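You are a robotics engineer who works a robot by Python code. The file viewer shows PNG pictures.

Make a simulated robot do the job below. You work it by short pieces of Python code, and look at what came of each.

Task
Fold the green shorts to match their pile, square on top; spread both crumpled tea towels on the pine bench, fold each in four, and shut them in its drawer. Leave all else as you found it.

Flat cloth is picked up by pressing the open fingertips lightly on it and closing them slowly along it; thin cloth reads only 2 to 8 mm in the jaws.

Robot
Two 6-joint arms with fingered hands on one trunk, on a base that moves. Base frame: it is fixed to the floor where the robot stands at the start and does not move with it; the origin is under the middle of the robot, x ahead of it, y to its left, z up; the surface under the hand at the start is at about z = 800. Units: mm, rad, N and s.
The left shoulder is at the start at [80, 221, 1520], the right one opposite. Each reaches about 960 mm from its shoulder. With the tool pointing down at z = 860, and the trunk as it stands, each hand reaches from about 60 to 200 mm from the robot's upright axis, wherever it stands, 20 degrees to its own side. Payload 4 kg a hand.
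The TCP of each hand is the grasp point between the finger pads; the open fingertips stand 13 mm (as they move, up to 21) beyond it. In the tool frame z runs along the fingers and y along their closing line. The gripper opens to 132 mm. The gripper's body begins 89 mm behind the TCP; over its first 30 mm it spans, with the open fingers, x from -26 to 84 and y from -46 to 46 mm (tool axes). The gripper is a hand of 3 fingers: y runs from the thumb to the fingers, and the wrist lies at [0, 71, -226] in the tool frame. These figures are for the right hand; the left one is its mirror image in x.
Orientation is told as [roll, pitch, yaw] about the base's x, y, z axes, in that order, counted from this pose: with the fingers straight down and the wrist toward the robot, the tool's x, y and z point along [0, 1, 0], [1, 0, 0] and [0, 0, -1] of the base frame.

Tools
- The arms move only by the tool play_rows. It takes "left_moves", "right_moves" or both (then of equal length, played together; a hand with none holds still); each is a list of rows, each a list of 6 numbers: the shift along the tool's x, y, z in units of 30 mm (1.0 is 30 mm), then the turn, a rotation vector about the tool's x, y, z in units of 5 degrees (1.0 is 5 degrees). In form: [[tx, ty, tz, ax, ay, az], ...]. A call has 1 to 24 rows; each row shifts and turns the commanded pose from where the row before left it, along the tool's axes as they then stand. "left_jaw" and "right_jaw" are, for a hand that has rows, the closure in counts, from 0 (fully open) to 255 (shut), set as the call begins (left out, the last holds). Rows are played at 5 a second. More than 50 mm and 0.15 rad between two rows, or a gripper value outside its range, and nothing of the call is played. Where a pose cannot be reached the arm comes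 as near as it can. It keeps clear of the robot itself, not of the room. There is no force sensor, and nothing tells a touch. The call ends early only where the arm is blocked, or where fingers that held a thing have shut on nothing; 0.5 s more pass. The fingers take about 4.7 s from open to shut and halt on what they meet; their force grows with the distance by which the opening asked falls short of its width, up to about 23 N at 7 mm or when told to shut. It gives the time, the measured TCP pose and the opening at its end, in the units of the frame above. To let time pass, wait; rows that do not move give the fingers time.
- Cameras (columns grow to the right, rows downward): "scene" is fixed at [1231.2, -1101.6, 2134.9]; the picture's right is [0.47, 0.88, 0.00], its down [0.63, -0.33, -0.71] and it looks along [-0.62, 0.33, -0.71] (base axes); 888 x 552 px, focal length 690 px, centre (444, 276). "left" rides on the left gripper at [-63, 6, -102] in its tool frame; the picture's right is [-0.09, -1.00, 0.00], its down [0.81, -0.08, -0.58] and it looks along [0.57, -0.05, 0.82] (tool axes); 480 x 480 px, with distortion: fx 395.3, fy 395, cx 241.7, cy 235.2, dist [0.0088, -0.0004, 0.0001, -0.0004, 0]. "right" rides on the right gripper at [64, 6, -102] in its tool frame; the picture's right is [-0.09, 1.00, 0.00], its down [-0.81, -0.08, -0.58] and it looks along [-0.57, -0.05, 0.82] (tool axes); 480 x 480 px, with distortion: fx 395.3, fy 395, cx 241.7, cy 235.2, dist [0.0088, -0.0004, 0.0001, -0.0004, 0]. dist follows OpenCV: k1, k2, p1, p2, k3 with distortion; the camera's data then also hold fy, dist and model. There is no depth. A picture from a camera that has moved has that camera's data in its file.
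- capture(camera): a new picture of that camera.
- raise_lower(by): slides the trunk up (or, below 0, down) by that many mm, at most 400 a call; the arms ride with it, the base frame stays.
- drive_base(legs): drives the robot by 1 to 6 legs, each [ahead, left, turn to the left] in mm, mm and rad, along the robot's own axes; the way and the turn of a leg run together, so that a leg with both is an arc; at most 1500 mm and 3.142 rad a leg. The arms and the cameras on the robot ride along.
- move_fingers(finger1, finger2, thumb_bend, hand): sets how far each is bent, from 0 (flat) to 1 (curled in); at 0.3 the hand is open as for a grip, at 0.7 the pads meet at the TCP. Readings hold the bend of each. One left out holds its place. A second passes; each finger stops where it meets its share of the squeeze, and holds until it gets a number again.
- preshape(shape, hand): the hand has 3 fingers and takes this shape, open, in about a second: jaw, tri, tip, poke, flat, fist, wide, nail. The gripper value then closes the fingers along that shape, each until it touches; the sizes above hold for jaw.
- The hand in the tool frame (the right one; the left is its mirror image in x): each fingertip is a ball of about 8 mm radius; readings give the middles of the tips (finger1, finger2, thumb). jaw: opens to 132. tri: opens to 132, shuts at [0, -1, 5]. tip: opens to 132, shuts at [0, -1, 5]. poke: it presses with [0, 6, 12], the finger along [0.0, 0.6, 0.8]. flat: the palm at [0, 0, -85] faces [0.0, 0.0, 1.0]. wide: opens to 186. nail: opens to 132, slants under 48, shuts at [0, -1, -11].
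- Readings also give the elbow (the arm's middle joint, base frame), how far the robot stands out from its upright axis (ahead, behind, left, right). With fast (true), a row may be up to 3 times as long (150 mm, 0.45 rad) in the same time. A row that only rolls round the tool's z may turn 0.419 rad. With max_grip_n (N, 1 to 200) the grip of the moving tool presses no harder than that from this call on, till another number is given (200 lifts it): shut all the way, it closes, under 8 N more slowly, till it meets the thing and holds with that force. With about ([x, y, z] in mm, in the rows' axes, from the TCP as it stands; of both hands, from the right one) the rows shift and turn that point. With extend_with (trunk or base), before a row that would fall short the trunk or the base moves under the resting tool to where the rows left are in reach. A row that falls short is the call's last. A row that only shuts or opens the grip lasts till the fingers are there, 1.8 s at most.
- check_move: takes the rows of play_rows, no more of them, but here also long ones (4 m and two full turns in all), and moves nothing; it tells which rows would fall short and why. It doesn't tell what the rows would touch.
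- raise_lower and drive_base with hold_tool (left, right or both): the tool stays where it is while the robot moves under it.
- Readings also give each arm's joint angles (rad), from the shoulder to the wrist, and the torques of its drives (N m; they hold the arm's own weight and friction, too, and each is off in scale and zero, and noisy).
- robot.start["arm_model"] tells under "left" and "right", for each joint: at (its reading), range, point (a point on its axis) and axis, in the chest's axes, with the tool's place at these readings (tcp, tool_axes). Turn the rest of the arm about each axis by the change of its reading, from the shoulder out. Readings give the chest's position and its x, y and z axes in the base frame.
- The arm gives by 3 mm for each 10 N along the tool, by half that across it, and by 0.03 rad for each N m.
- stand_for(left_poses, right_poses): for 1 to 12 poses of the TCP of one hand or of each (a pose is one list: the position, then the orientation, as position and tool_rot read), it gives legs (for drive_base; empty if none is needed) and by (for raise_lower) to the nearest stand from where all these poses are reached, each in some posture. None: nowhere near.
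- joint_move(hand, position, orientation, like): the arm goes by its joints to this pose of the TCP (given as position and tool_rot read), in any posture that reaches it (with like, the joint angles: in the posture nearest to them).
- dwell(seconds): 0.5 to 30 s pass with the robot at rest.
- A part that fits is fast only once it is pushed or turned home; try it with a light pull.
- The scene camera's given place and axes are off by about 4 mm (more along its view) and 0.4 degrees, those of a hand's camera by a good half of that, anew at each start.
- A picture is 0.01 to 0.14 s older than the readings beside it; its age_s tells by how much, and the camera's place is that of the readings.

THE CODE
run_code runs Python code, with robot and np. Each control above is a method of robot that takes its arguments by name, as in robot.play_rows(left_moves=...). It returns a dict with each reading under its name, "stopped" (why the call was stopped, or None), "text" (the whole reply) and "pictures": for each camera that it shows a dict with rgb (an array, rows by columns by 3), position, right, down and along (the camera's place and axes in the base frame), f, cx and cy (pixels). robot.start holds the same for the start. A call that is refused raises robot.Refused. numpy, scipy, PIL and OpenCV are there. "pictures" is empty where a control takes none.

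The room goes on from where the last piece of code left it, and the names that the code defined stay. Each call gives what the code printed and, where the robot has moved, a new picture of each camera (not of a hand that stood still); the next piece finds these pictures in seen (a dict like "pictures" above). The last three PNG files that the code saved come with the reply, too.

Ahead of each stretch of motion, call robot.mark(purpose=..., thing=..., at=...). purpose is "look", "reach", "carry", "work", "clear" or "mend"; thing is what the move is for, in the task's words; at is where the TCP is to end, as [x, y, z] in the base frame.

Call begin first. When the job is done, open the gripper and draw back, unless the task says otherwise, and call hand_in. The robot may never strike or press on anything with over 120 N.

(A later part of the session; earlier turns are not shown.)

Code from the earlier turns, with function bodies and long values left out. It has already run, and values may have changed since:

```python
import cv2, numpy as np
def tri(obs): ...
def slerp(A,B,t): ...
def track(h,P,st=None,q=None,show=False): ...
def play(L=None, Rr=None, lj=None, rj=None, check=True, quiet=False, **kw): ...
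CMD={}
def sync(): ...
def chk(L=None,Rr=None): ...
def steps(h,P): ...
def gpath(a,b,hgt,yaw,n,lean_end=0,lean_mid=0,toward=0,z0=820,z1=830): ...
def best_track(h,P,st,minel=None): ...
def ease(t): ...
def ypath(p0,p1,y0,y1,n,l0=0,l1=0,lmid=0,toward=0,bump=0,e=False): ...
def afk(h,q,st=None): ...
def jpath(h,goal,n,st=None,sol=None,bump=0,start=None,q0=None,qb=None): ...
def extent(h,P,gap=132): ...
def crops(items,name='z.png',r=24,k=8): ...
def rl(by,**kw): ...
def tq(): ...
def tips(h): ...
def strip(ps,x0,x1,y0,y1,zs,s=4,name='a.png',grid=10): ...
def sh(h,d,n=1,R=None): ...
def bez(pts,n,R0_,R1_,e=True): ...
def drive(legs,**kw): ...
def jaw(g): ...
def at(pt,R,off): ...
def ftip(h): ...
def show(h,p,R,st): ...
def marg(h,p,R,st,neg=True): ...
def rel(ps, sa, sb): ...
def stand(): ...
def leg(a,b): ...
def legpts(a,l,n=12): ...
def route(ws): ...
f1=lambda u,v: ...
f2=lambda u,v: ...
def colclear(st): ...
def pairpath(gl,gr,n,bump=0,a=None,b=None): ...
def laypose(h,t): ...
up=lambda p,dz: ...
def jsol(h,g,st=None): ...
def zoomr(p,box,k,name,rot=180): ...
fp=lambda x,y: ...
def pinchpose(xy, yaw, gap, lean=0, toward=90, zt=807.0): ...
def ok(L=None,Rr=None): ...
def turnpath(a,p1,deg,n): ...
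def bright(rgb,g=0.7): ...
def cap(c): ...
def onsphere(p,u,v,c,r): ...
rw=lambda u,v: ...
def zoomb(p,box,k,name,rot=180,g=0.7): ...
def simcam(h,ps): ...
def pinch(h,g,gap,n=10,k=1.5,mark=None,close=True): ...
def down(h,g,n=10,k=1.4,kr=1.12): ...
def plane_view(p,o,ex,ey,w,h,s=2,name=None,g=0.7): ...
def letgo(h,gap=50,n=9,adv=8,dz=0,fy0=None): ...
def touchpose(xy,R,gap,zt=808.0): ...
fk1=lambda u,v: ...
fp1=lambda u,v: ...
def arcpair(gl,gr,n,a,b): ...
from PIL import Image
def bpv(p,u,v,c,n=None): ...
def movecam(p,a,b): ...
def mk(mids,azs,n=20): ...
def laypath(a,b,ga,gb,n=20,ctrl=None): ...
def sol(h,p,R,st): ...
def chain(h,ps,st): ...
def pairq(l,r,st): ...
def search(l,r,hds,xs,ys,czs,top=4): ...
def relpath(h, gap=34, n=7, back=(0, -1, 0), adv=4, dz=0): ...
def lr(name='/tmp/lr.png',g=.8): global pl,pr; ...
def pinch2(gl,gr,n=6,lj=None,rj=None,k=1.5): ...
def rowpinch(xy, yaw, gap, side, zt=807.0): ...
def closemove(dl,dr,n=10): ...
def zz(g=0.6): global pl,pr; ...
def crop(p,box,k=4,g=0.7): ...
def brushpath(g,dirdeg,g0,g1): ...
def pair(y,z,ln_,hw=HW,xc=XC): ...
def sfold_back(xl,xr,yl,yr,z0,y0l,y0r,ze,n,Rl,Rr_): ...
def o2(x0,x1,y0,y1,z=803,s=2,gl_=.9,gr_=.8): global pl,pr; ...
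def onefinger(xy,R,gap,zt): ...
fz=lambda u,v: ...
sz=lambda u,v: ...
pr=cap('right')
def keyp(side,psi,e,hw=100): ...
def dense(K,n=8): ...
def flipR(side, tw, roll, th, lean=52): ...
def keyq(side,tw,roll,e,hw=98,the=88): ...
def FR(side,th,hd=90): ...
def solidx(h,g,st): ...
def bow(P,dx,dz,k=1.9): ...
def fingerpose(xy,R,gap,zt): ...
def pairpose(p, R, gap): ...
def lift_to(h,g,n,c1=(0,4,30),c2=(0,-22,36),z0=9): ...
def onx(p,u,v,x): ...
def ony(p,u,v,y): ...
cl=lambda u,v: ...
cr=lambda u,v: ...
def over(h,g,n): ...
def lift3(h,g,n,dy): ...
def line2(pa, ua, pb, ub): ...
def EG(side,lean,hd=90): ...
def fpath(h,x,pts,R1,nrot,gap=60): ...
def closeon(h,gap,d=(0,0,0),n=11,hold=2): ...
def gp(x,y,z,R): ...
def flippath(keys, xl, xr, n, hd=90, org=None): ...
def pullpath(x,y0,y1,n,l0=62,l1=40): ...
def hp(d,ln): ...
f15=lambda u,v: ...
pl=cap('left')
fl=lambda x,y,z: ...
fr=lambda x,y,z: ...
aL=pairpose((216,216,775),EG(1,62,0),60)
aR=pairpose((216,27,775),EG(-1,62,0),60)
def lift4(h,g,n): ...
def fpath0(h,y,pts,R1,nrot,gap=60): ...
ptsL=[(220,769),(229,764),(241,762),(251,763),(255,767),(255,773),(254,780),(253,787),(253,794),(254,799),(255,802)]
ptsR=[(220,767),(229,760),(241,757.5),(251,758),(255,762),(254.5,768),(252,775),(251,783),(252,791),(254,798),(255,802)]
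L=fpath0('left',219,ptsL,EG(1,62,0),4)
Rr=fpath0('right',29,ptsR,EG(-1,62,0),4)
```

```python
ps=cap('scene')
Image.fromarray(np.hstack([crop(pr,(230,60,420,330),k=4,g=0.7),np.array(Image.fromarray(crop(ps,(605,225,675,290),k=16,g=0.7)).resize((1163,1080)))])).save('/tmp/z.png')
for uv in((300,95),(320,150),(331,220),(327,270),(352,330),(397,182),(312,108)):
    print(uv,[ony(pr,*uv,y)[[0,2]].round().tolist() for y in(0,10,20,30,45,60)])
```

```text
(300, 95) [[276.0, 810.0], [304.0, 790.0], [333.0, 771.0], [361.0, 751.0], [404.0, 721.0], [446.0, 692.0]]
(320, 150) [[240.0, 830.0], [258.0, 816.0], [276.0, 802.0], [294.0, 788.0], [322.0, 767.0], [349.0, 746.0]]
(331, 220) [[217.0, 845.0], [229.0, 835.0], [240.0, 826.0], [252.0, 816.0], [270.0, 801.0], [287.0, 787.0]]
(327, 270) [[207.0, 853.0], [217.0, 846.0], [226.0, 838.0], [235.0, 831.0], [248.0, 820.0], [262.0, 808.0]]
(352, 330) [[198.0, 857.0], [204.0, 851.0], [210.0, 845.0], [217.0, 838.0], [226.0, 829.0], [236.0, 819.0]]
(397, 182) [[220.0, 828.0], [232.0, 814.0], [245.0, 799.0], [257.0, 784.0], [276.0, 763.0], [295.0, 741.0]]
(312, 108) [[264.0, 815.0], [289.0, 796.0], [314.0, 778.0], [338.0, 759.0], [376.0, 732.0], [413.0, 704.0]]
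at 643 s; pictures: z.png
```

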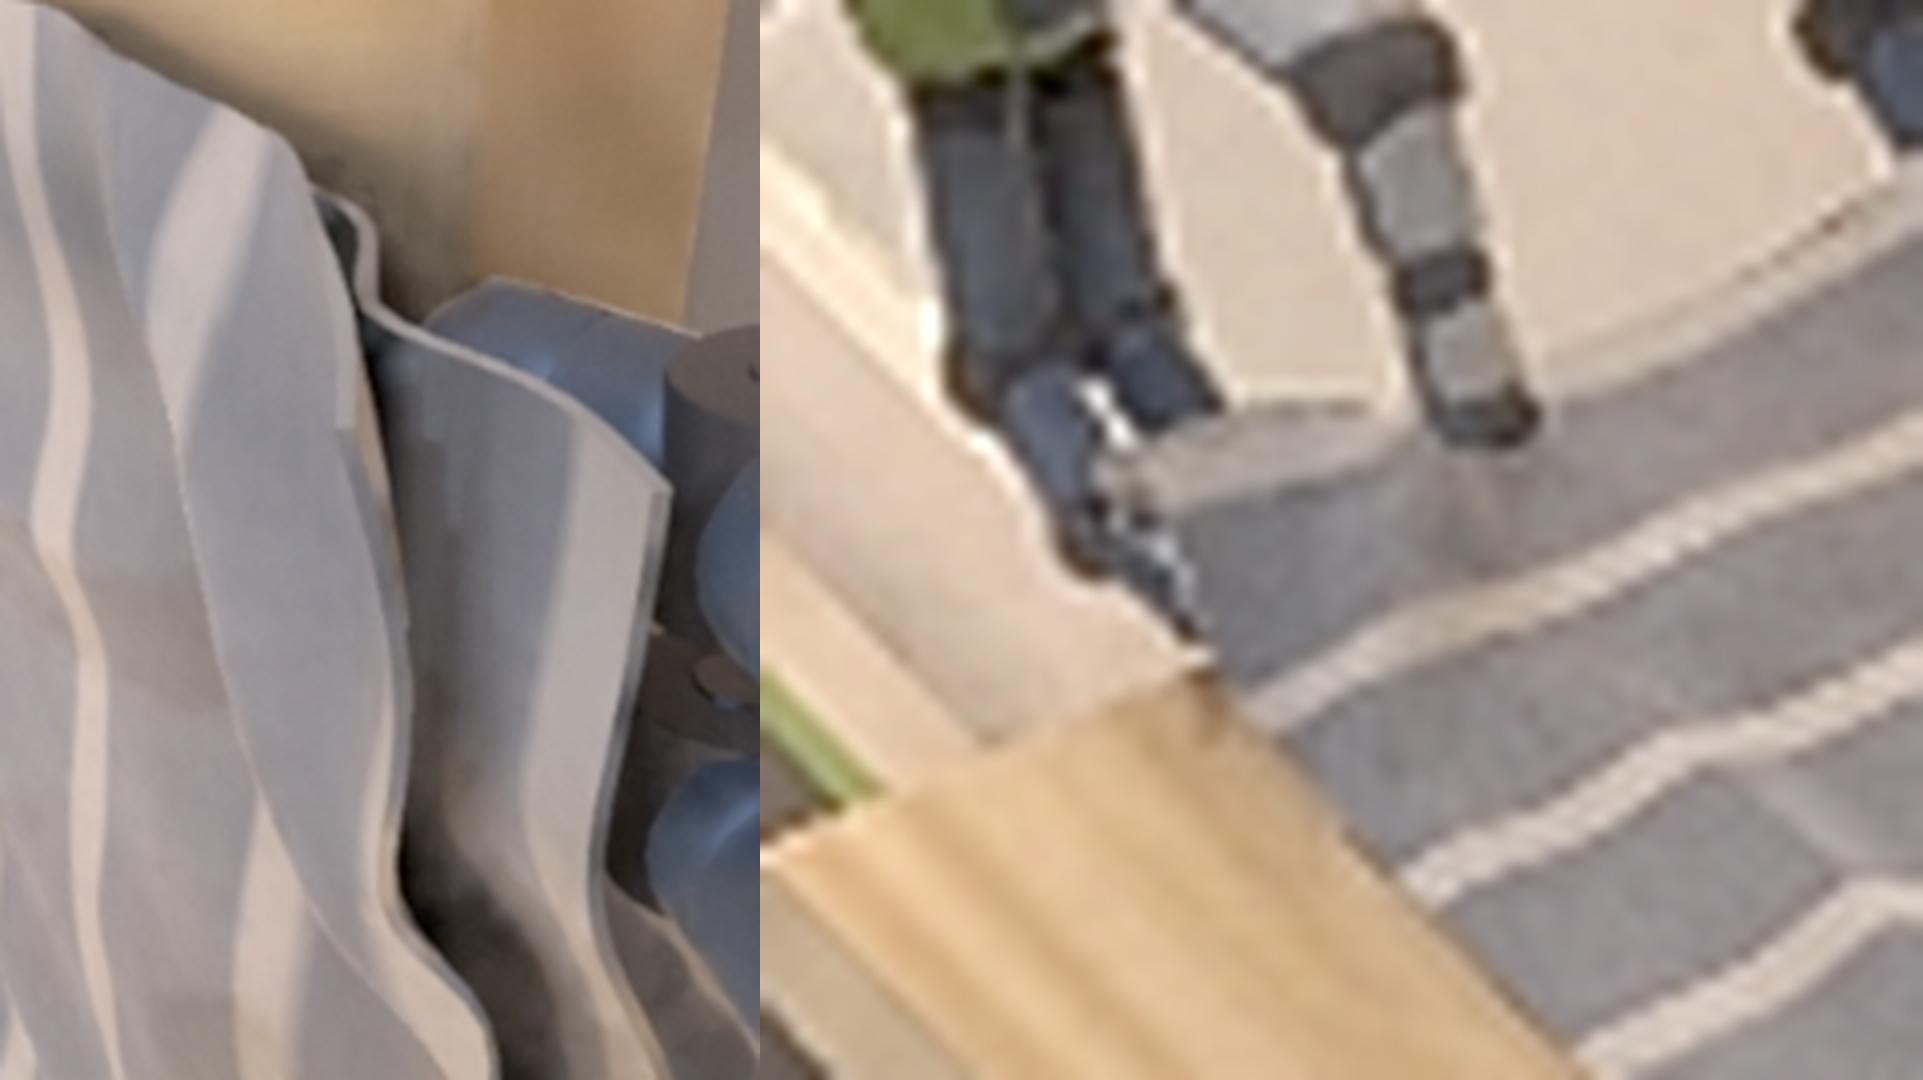

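```python
L=closeon('left',59,(-5,0,1)); Rr=closeon('right',60,(-5,-1,1))
robot.mark(purpose='reach',thing='striped tea towel',at=[float(v) for v in L[-1][0]])
play(L,Rr,lj=255,rj=255); print(tips('left'),tips('right'))
lr()
```

```text
left [250.3 217.4 812.7] [  0.2  61.9 180. ] gap 0.0 q [-1.07, -0.31, 0.0, 1.16, -2.06, -1.36, -0.74]
right [249.6  26.2 812.1] [ -0.2  62.1 179.8] gap 0.0 q [-1.01, -0.34, 0.0, 1.17, -2.12, -1.32, -0.7]
base [-134.4, 129.8, -0.004] chest [-134.9, 131.9, 1480.5] t 646.6
left err [ 1.3 -1.6  0.1] ang 0.003
right err [ 0.8 -1.8 -0.1] ang 0.003
[[255.6 229.8 805.7]
 [253.2 205.2 806.6]
 [257.9 217.6 817.1]] [[253.   14.1 805.1]
 [252.6  37.6 804.5]
 [257.9  26.4 817.2]]
at 647 s; pictures: scene, right, left, lr.png
```

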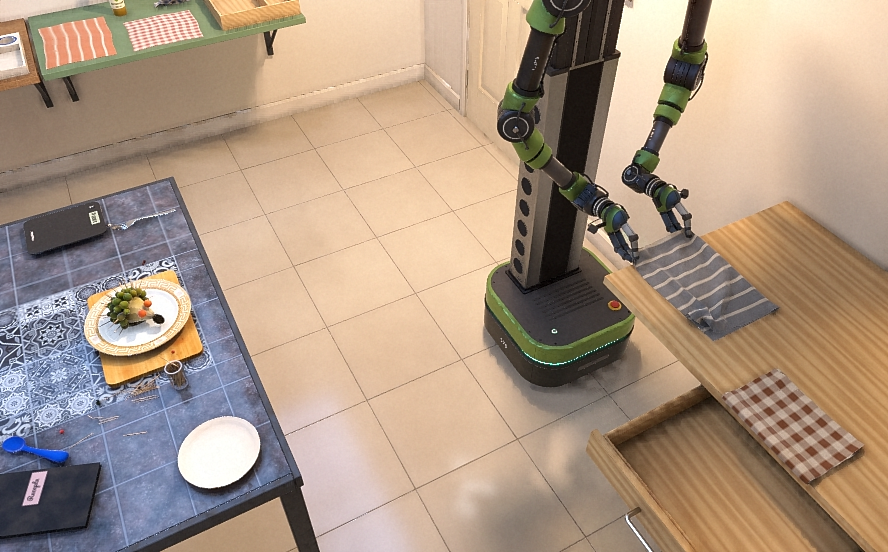

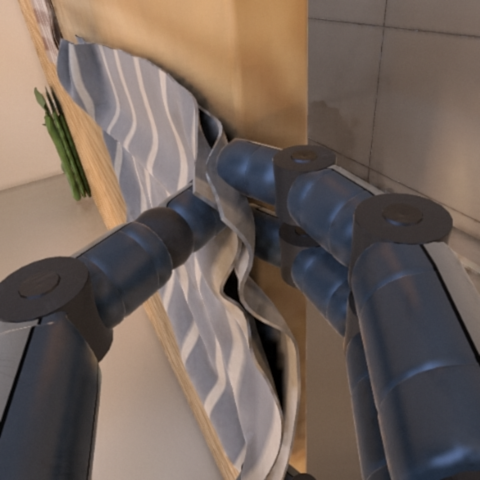

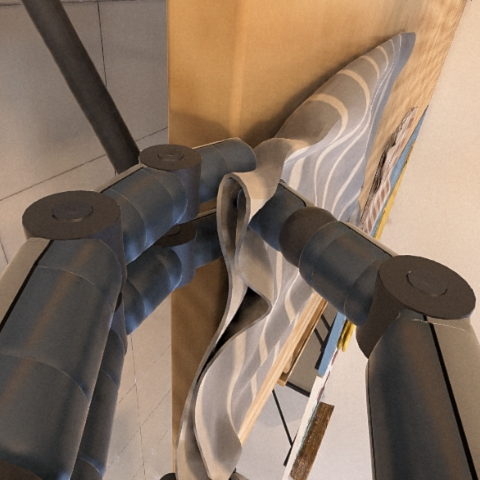

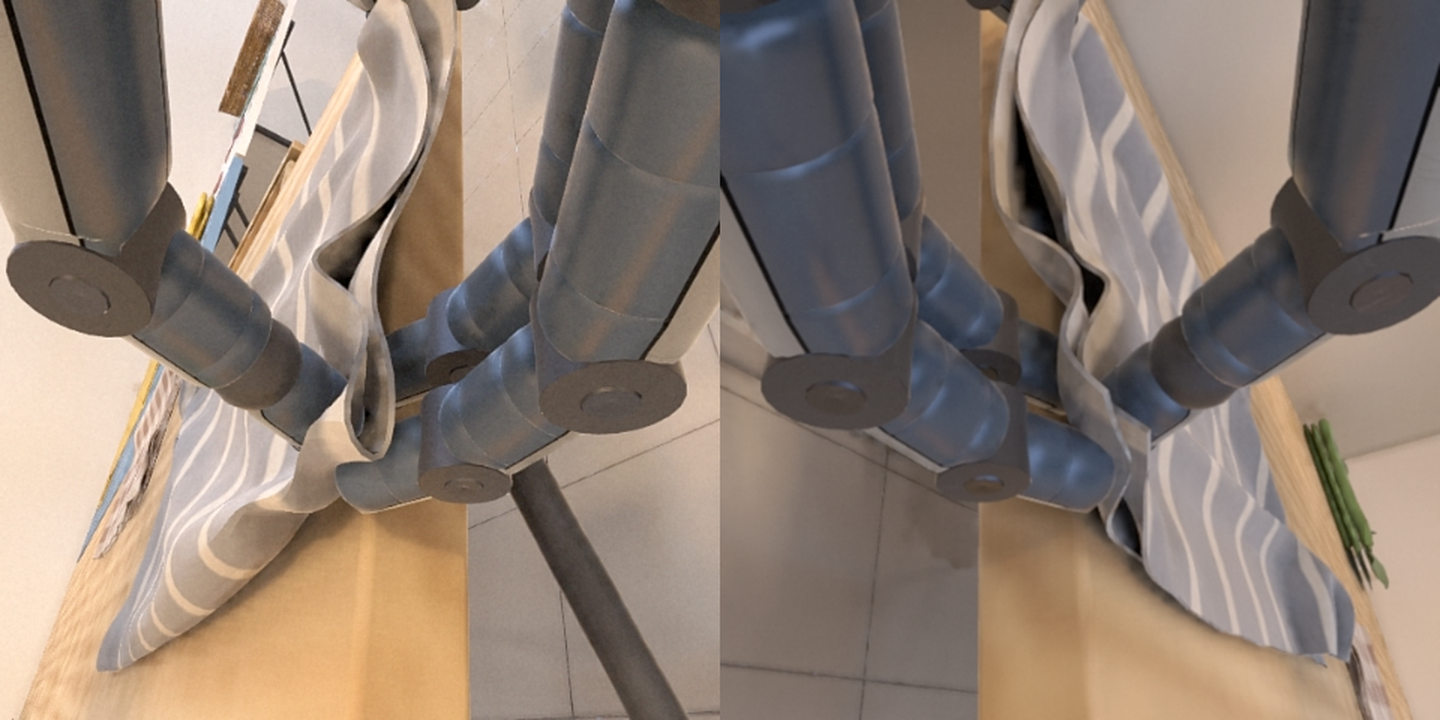

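```python
gL=gp(220,224,1003,FR(1,27,0)); gR=gp(220,24,1003,FR(-1,27,0))
L=bez([CMD['left'][0],[222,223,880],gL[0]],16,CMD['left'][1],gL[1]); Rr=bez([CMD['right'][0],[222,25,880],gR[0]],16,CMD['right'][1],gR[1])
print(steps('left',L),track('left',L),track('right',Rr))
if ok(L,Rr):
    robot.mark(purpose='work',thing='striped tea towel',at=[float(v) for v in gL[0]])
    play(L,Rr); lr()
    o2(200,520,-60,300,z=803,s=2.4)
    ps=cap('scene'); Image.fromarray(crop(ps,(590,170,770,340),k=6,g=0.8)).save('/tmp/z2.png')
```

```text
(np.float64(15.949891011432388), np.float64(0.04186250939772444)) (np.float64(0.18158064122553563), np.float64(0.1065795894191004), array([-0.7, -0.6,  2.4, -0.8, -1. , -2.1])) (np.float64(0.1710501822578352), np.float64(0.11934258542533627), array([-0.7, -0.6,  2.4, -0.8, -0.9, -2.1]))
left [ 218.2  221.8 1009.8] [   8.6   24.3 -174.8] gap 0.0 q [-0.77, -0.61, 0.0, 2.39, -0.84, -0.97, -2.06]
right [ 217.7   22.3 1009.4] [ -8.9  24.3 174.6] gap 0.0 q [-0.68, -0.65, 0.0, 2.4, -0.77, -0.87, -2.13]
base [-134.4, 129.8, -0.004] chest [-135.4, 131.9, 1480.5] t 650.4
left err [ 0.7 -2.9  1.4] ang 0.007
right err [ 0.2 -1.   1. ] ang 0.007
at 650 s; pictures: scene, right, left, lr.png, o.png, z2.png
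```

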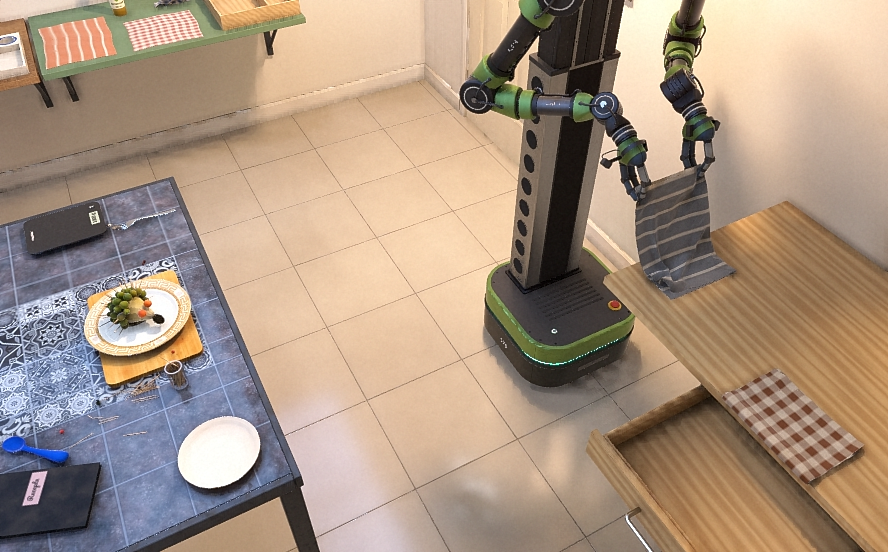

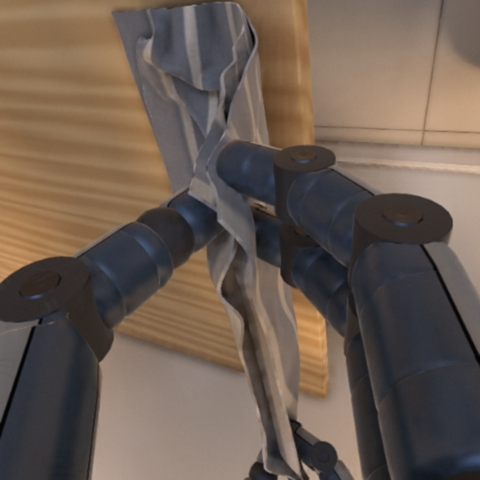

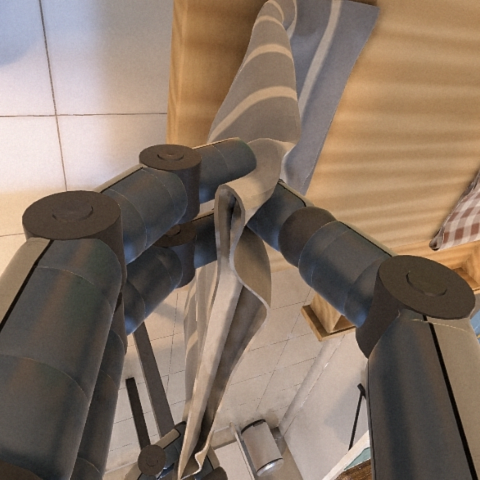

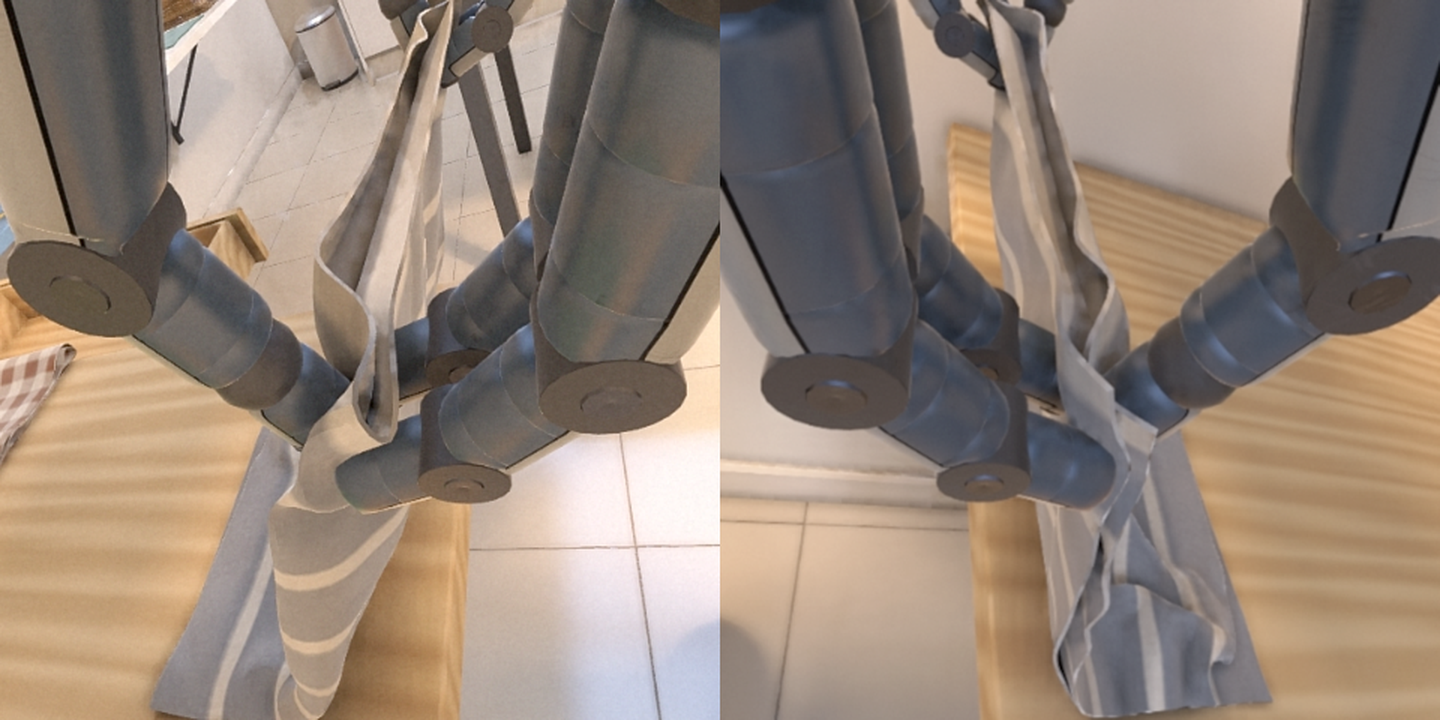

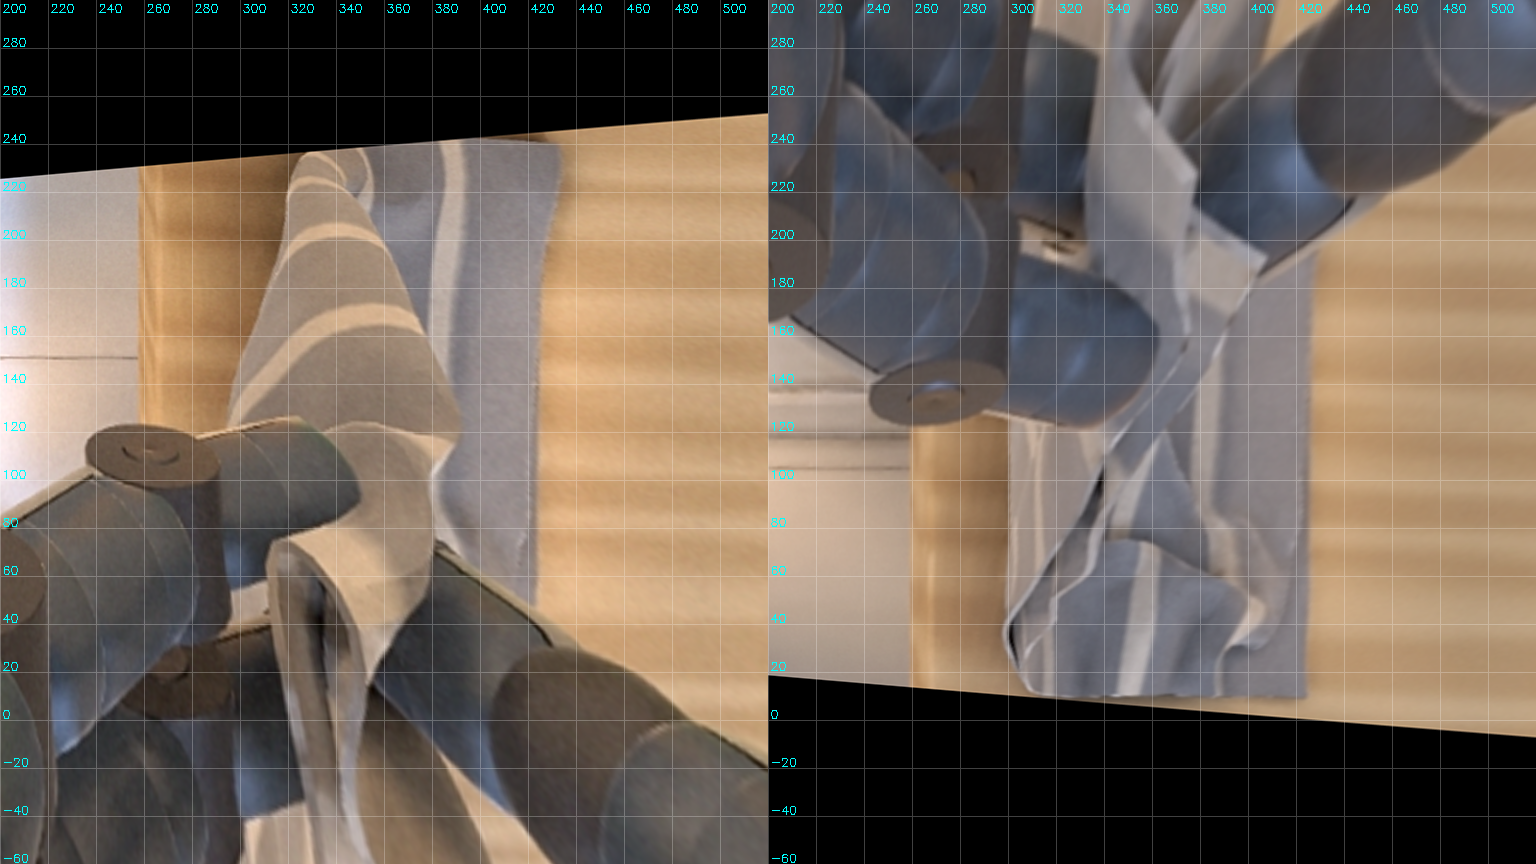

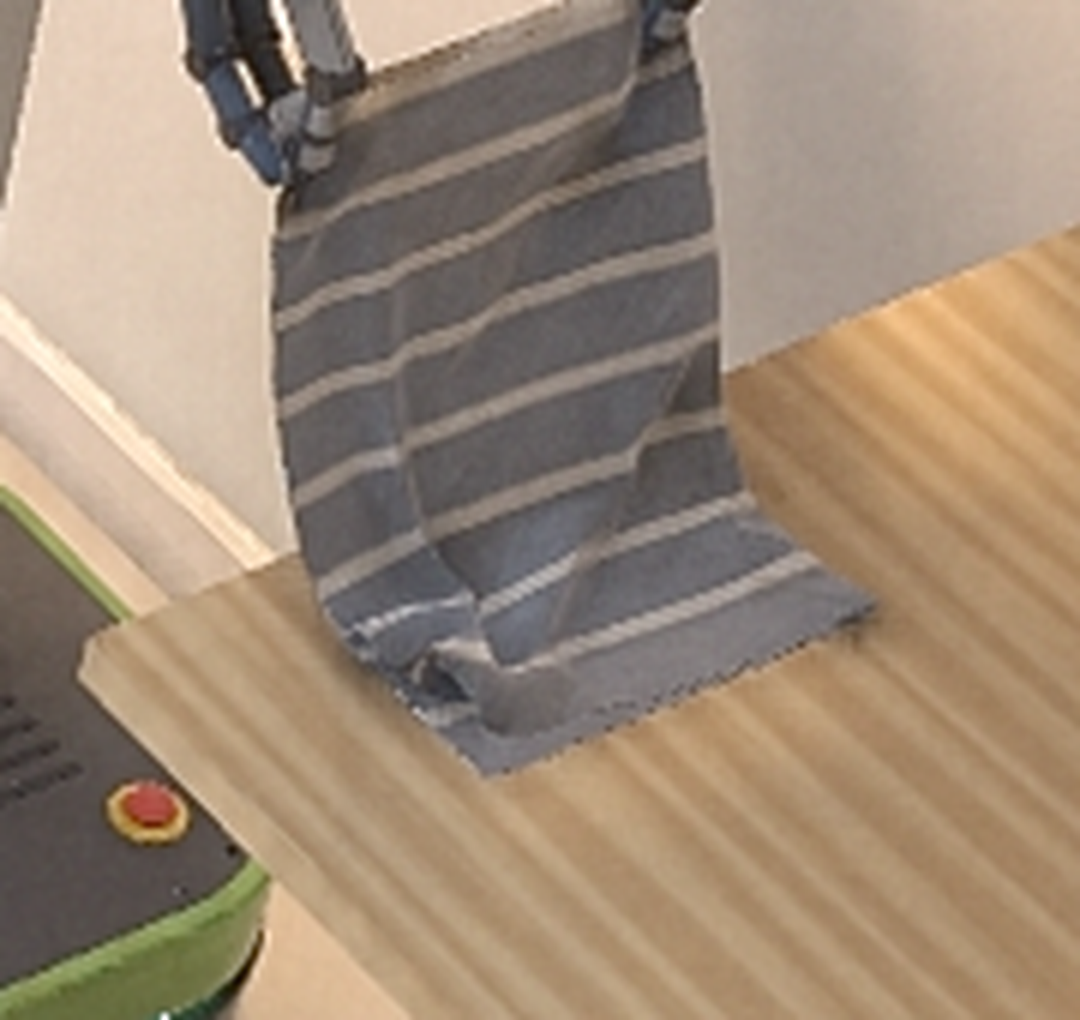

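```python
gL=gp(217,224,1014,FR(1,31,0)); gR=gp(217,24,1014,FR(-1,31,0))
L0,R0p=pairpath(gL,gR,3)
E=266-4
L,Rr=flippath([(217,1014,31),(E-34,970,36),(E-17,947,42),(E+20,922,54),(E+64,886,69),(E+97,851,82)],224,25,20,hd=0)
L=L0+L; Rr=R0p+Rr
print(steps('left',L),track('left',L),track('right',Rr))
if ok(L,Rr):
    robot.mark(purpose='work',thing='striped tea towel',at=[380,224,826])
    play(L,Rr); lr()
    o2(200,520,-60,300,z=804,s=2.4)
    ps=cap('scene'); Image.fromarray(crop(ps,(590,170,770,340),k=6,g=0.8)).save('/tmp/z2.png')
```

```text
(np.float64(12.444711359956322), np.float64(0.0579900167708)) (np.float64(0.13436368561730605), np.float64(0.09375527278176632), array([-0.2,  0.3,  1.3, -0. , -1.4, -2.8])) (np.float64(0.1237872664343711), np.float64(0.09422549690368731), array([-0.2,  0.3,  1.3, -0. , -1.4, -2.8]))
left [364.3 221.5 856.7] [   3.3  -30.6 -174.6] gap 0.0 q [-0.23, 0.28, 0.0, 1.28, -0.01, -1.39, -2.78]
right [363.3  22.9 855.9] [ -3.6 -30.8 174.5] gap 0.0 q [-0.2, 0.27, 0.0, 1.28, 0.0, -1.39, -2.81]
base [-134.4, 129.8, -0.004] chest [-131.2, 131.8, 1480.5] t 655.5
left err [ 2.3 -3.2  0.5] ang 0.008
right err [ 1.3 -1.4 -0.3] ang 0.006
at 655 s; pictures: scene, right, left, lr.png, o.png, z2.png
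```

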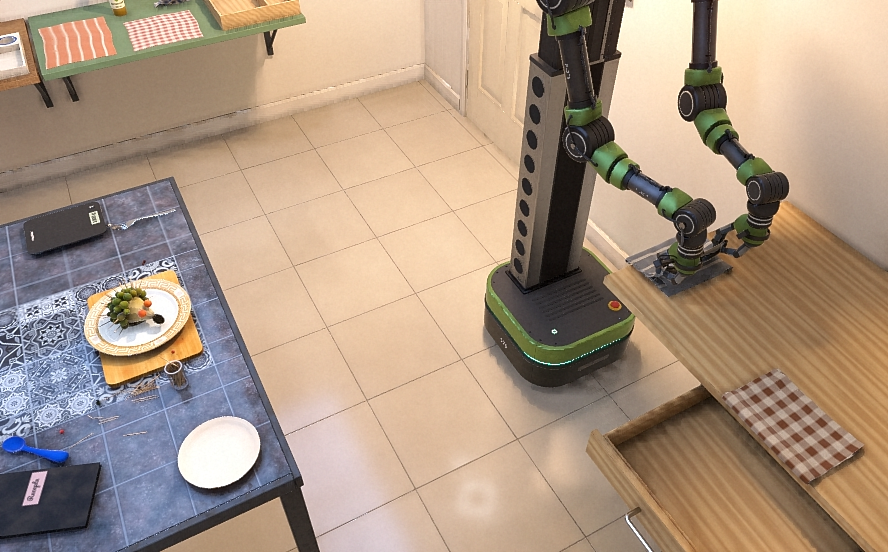

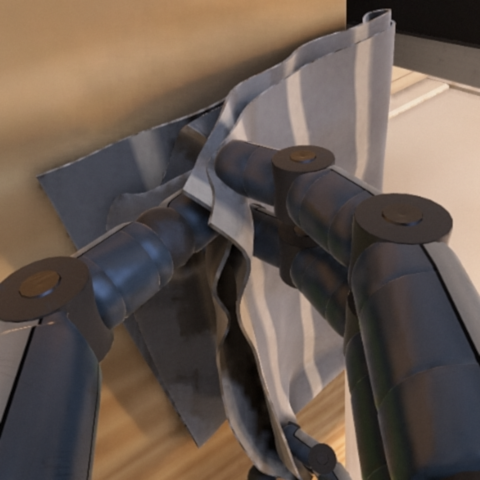

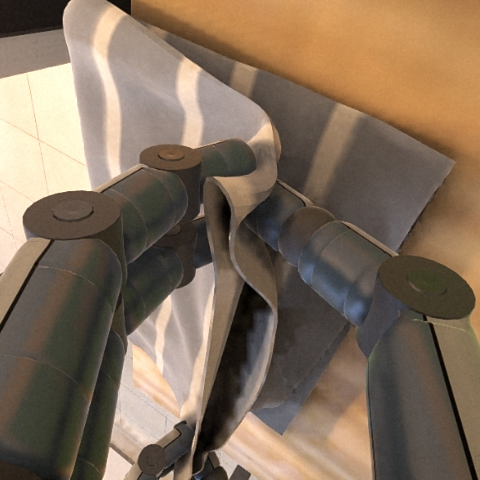

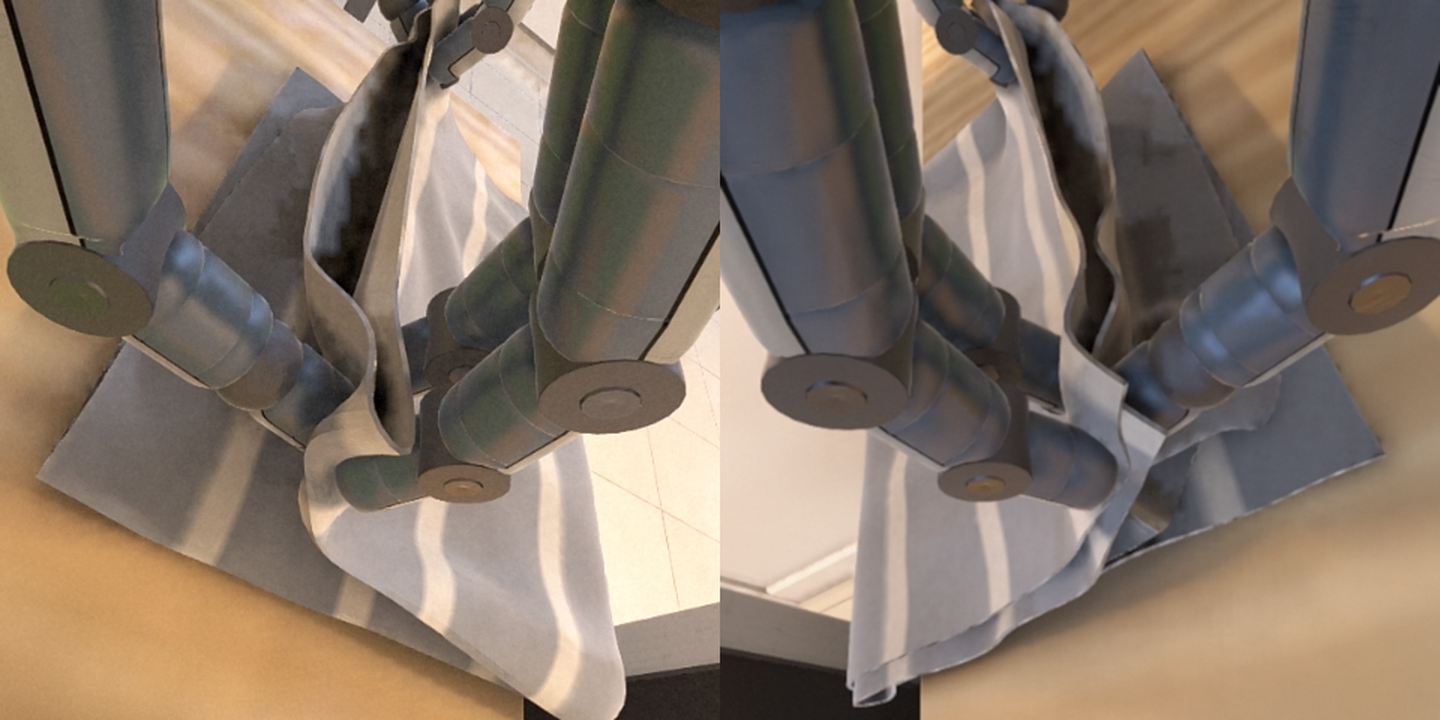

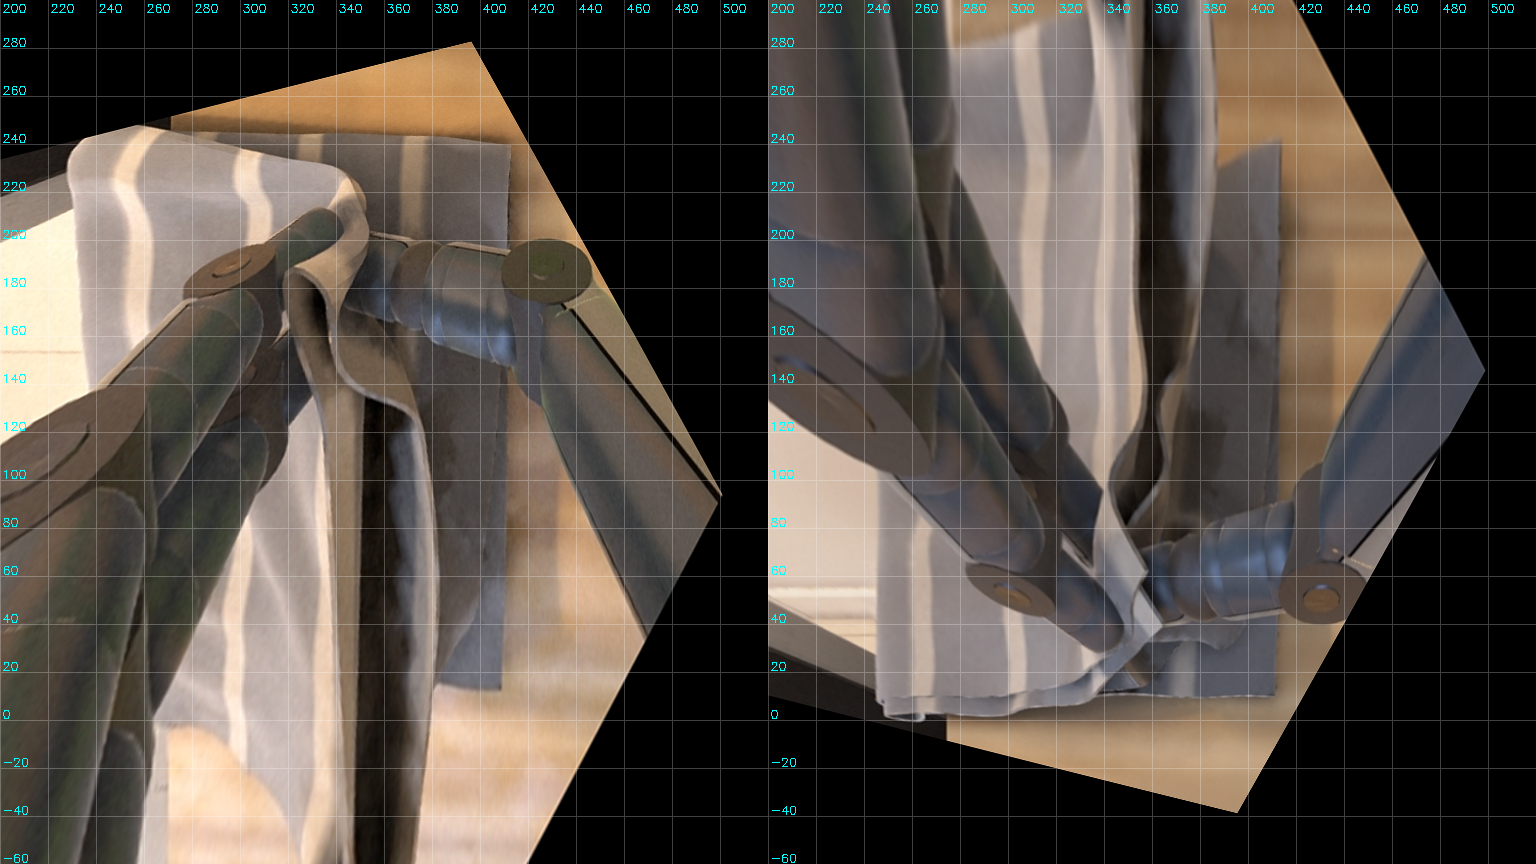

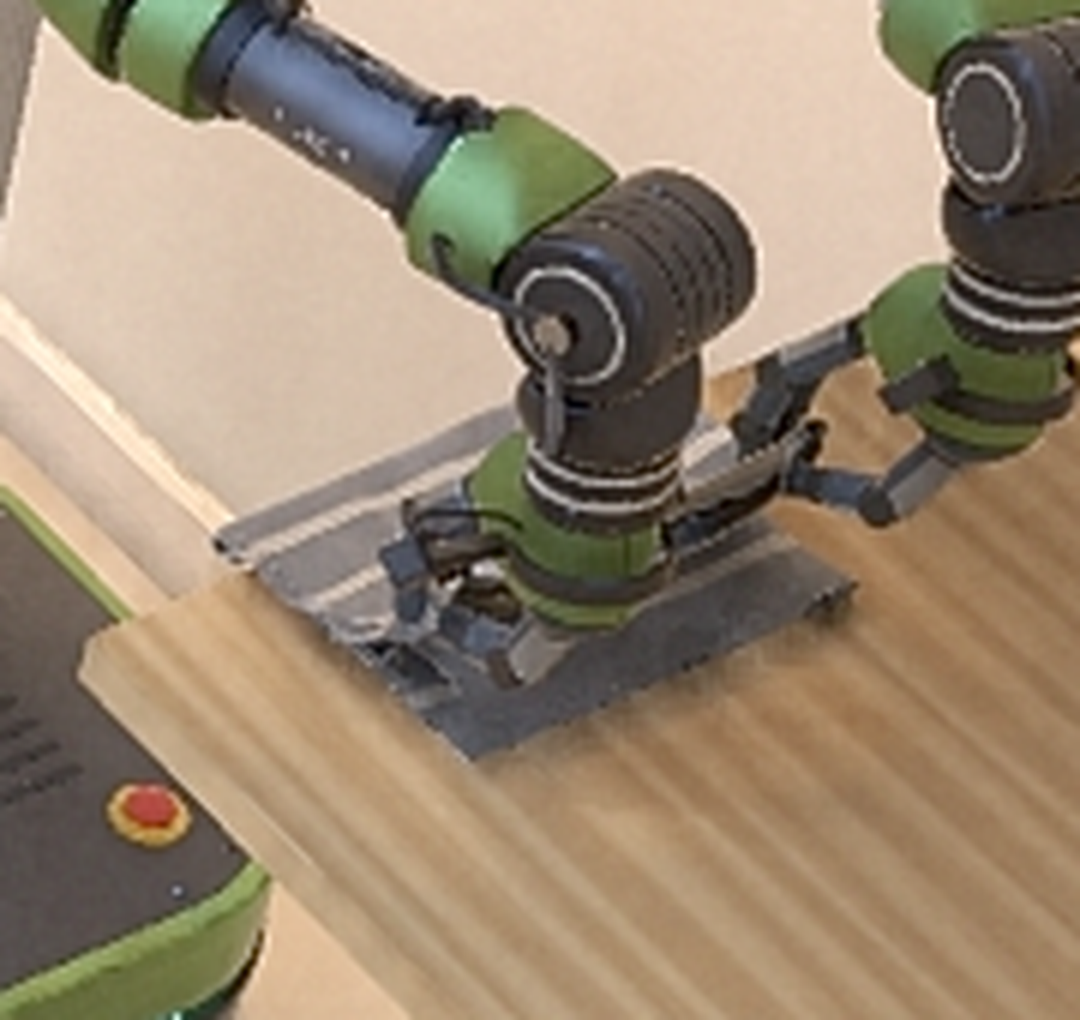

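```python
gL=gp(377,226,829,FR(1,88,0)); gR=gp(385,29,830,FR(-1,88,0))
L=down('left',gL,5,k=1.15); Rr=down('right',gR,5,k=1.15)
robot.mark(purpose='work',thing='striped tea towel',at=[float(v) for v in gL[0]])
play(L,Rr,quiet=True); print(tips('left'),tips('right'))
pl0,pr0=cap('left'),cap('right')
L=relpath('left',gap=40,n=7,back=(1,0,0),adv=1.5); Rr=relpath('right',gap=40,n=7,back=(1,0,0),adv=1.0)
robot.mark(purpose='clear',thing='striped tea towel',at=[float(v) for v in L[-1][0]])
play(L,Rr,lj=jaw(40),rj=jaw(40)); print(tips('left'),tips('right')); lr()
o2(200,520,-60,300,z=808,s=2.4)
```

```text
[[372.6 235.4 829.5]
 [379.1 211.5 832.4]
 [385.1 224.7 826. ]] [[381.5  15.9 831.5]
 [384.   39.4 832.6]
 [393.   26.3 826. ]]
left [376.9 222.7 846. ] [   2.4  -36.3 -173.7] gap 41.3 q [-0.21, 0.4, 0.0, 1.05, 0.01, -1.38, -2.79]
right [380.1  28.4 846.2] [ -2.7 -36.5 174. ] gap 40.2 q [-0.2, 0.41, 0.0, 1.03, 0.02, -1.37, -2.82]
base [-134.4, 129.8, -0.004] chest [-131.5, 131.9, 1480.5] t 659.9
left err [ 1.8 -2.2  0.2] ang 0.006
right err [ 0.5 -1.7 -0.6] ang 0.005
[[349.7 231.9 857.4]
 [351.9 208.4 858.8]
 [397.5 224.9 825.7]] [[352.5  19.5 857.9]
 [357.2  43.2 858.9]
 [400.9  26.1 825.6]]
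at 660 s; pictures: scene, right, left, lr.png, o.png
```

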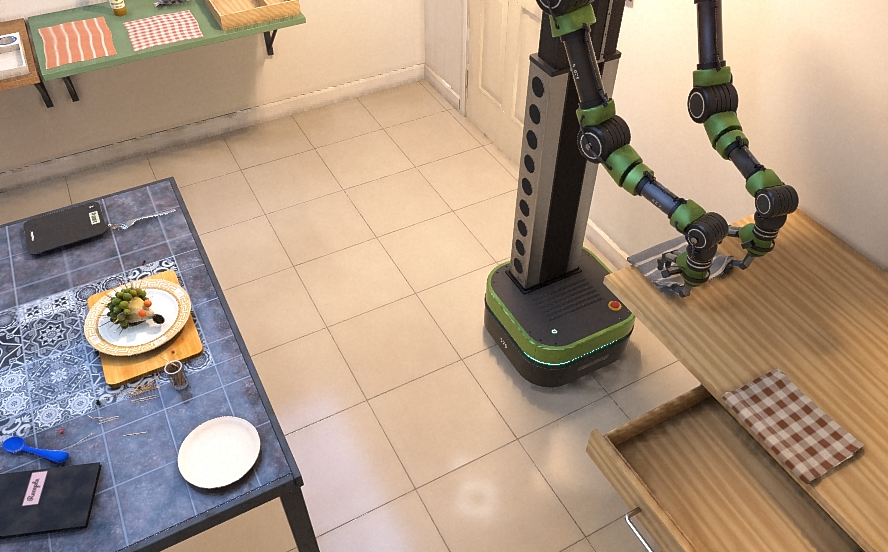

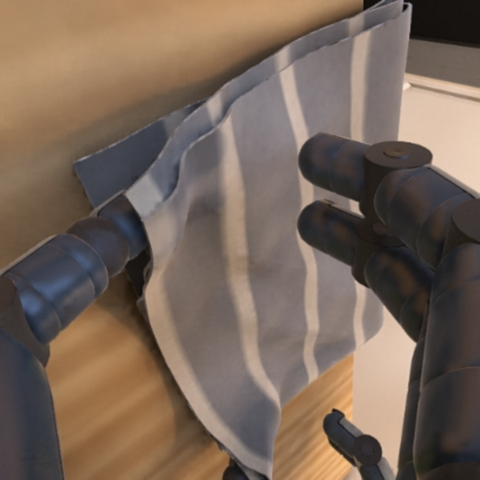

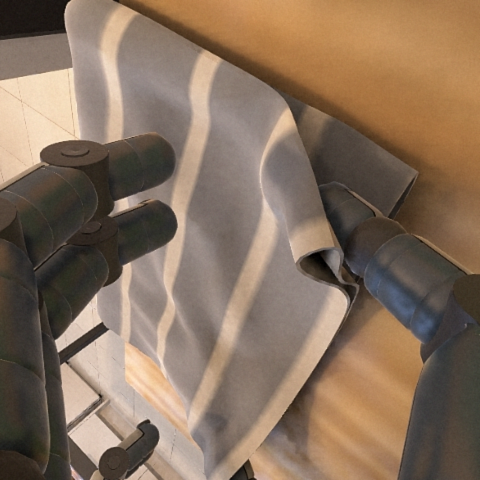

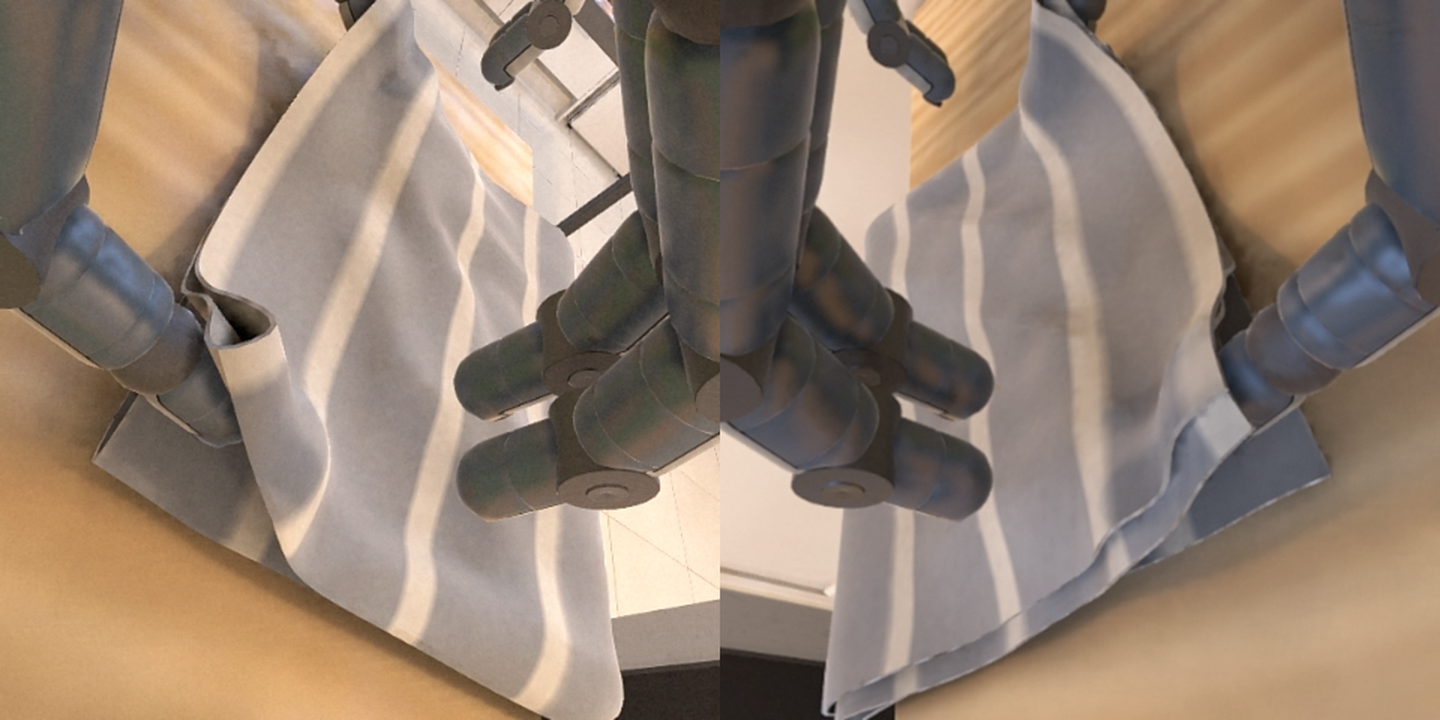

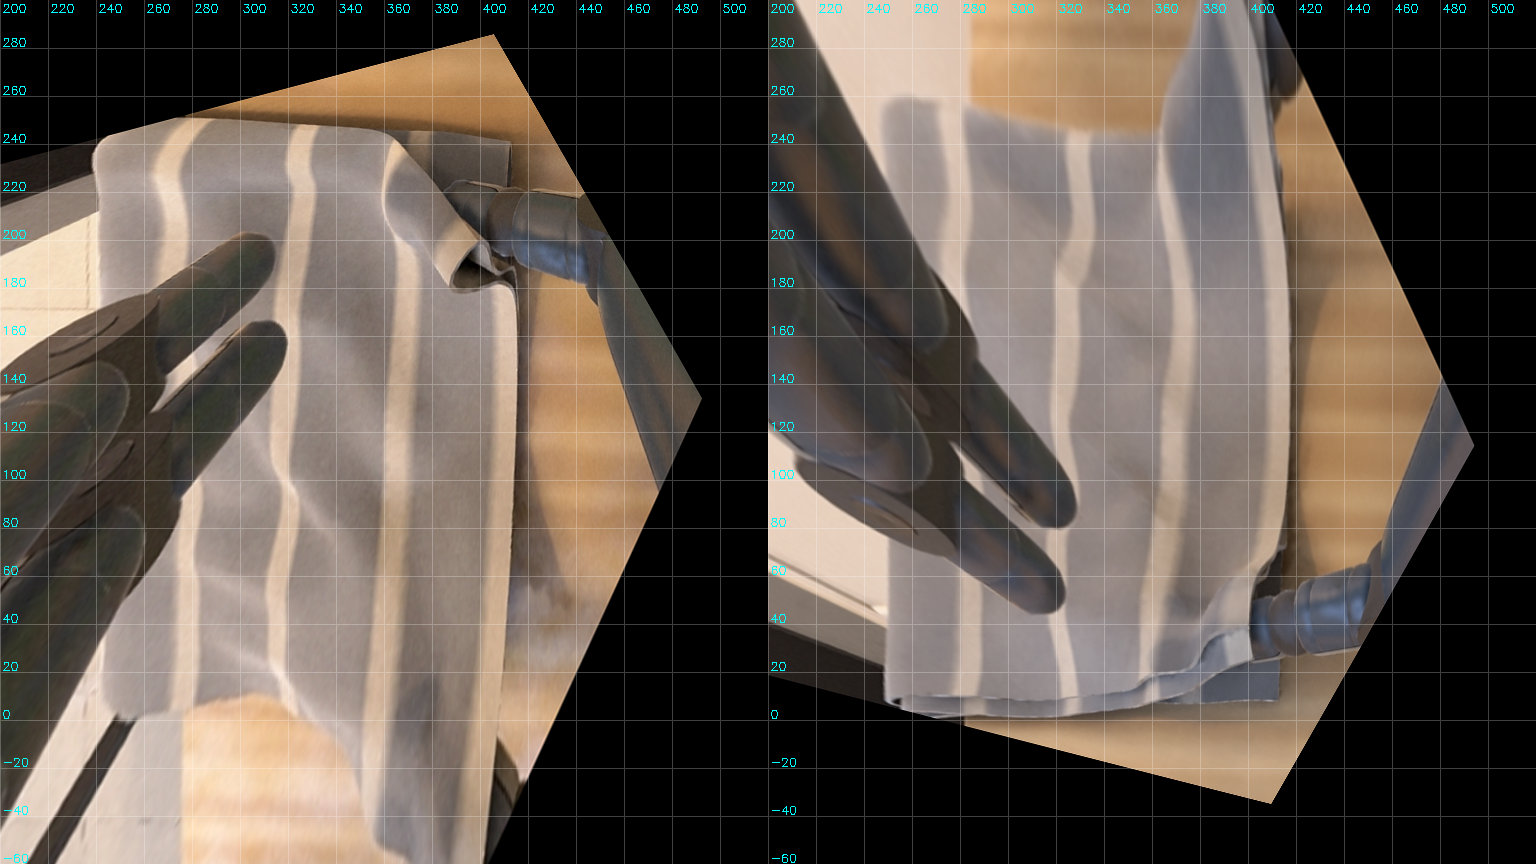

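```python
a,b=CMD['left'],CMD['right']
L=[(a[0]+np.array([27,26,-3])*ease(i/7),slerp(a[1],FR(1,84,0),i/7)) for i in range(1,8)]
Rr=[(b[0]+np.array([27,-20,-3])*ease(i/7),slerp(b[1],FR(-1,84,0),i/7)) for i in range(1,8)]
if ok(L,Rr):
    robot.mark(purpose='clear',thing='striped tea towel',at=[float(v) for v in L[-1][0]])
    play(L,Rr); print(tips('left'),tips('right')); lr()
    o2(200,520,-60,300,z=810,s=2.4)
```

```text
left [403.1 249.1 843.2] [   3.   -32.7 -174.1] gap 41.3 q [-0.16, 0.42, 0.0, 1.03, 0.0, -1.31, -2.84]
right [407.3   7.9 843.8] [ -3.2 -32.7 174.3] gap 40.2 q [-0.16, 0.44, 0.0, 0.99, 0.01, -1.3, -2.86]
base [-134.4, 129.8, -0.004] chest [-131.3, 132.0, 1480.5] t 661.8
left err [ 1.  -1.8  0.4] ang 0.003
right err [ 0.7 -2.2  0. ] ang 0.004
[[375.3 258.4 852.8]
 [377.3 234.9 854.4]
 [424.9 251.2 824.2]] [[379.   -1.  853.7]
 [383.6  22.7 855. ]
 [429.4   5.6 824.6]]
at 662 s; pictures: scene, right, left, lr.png, o.png
```

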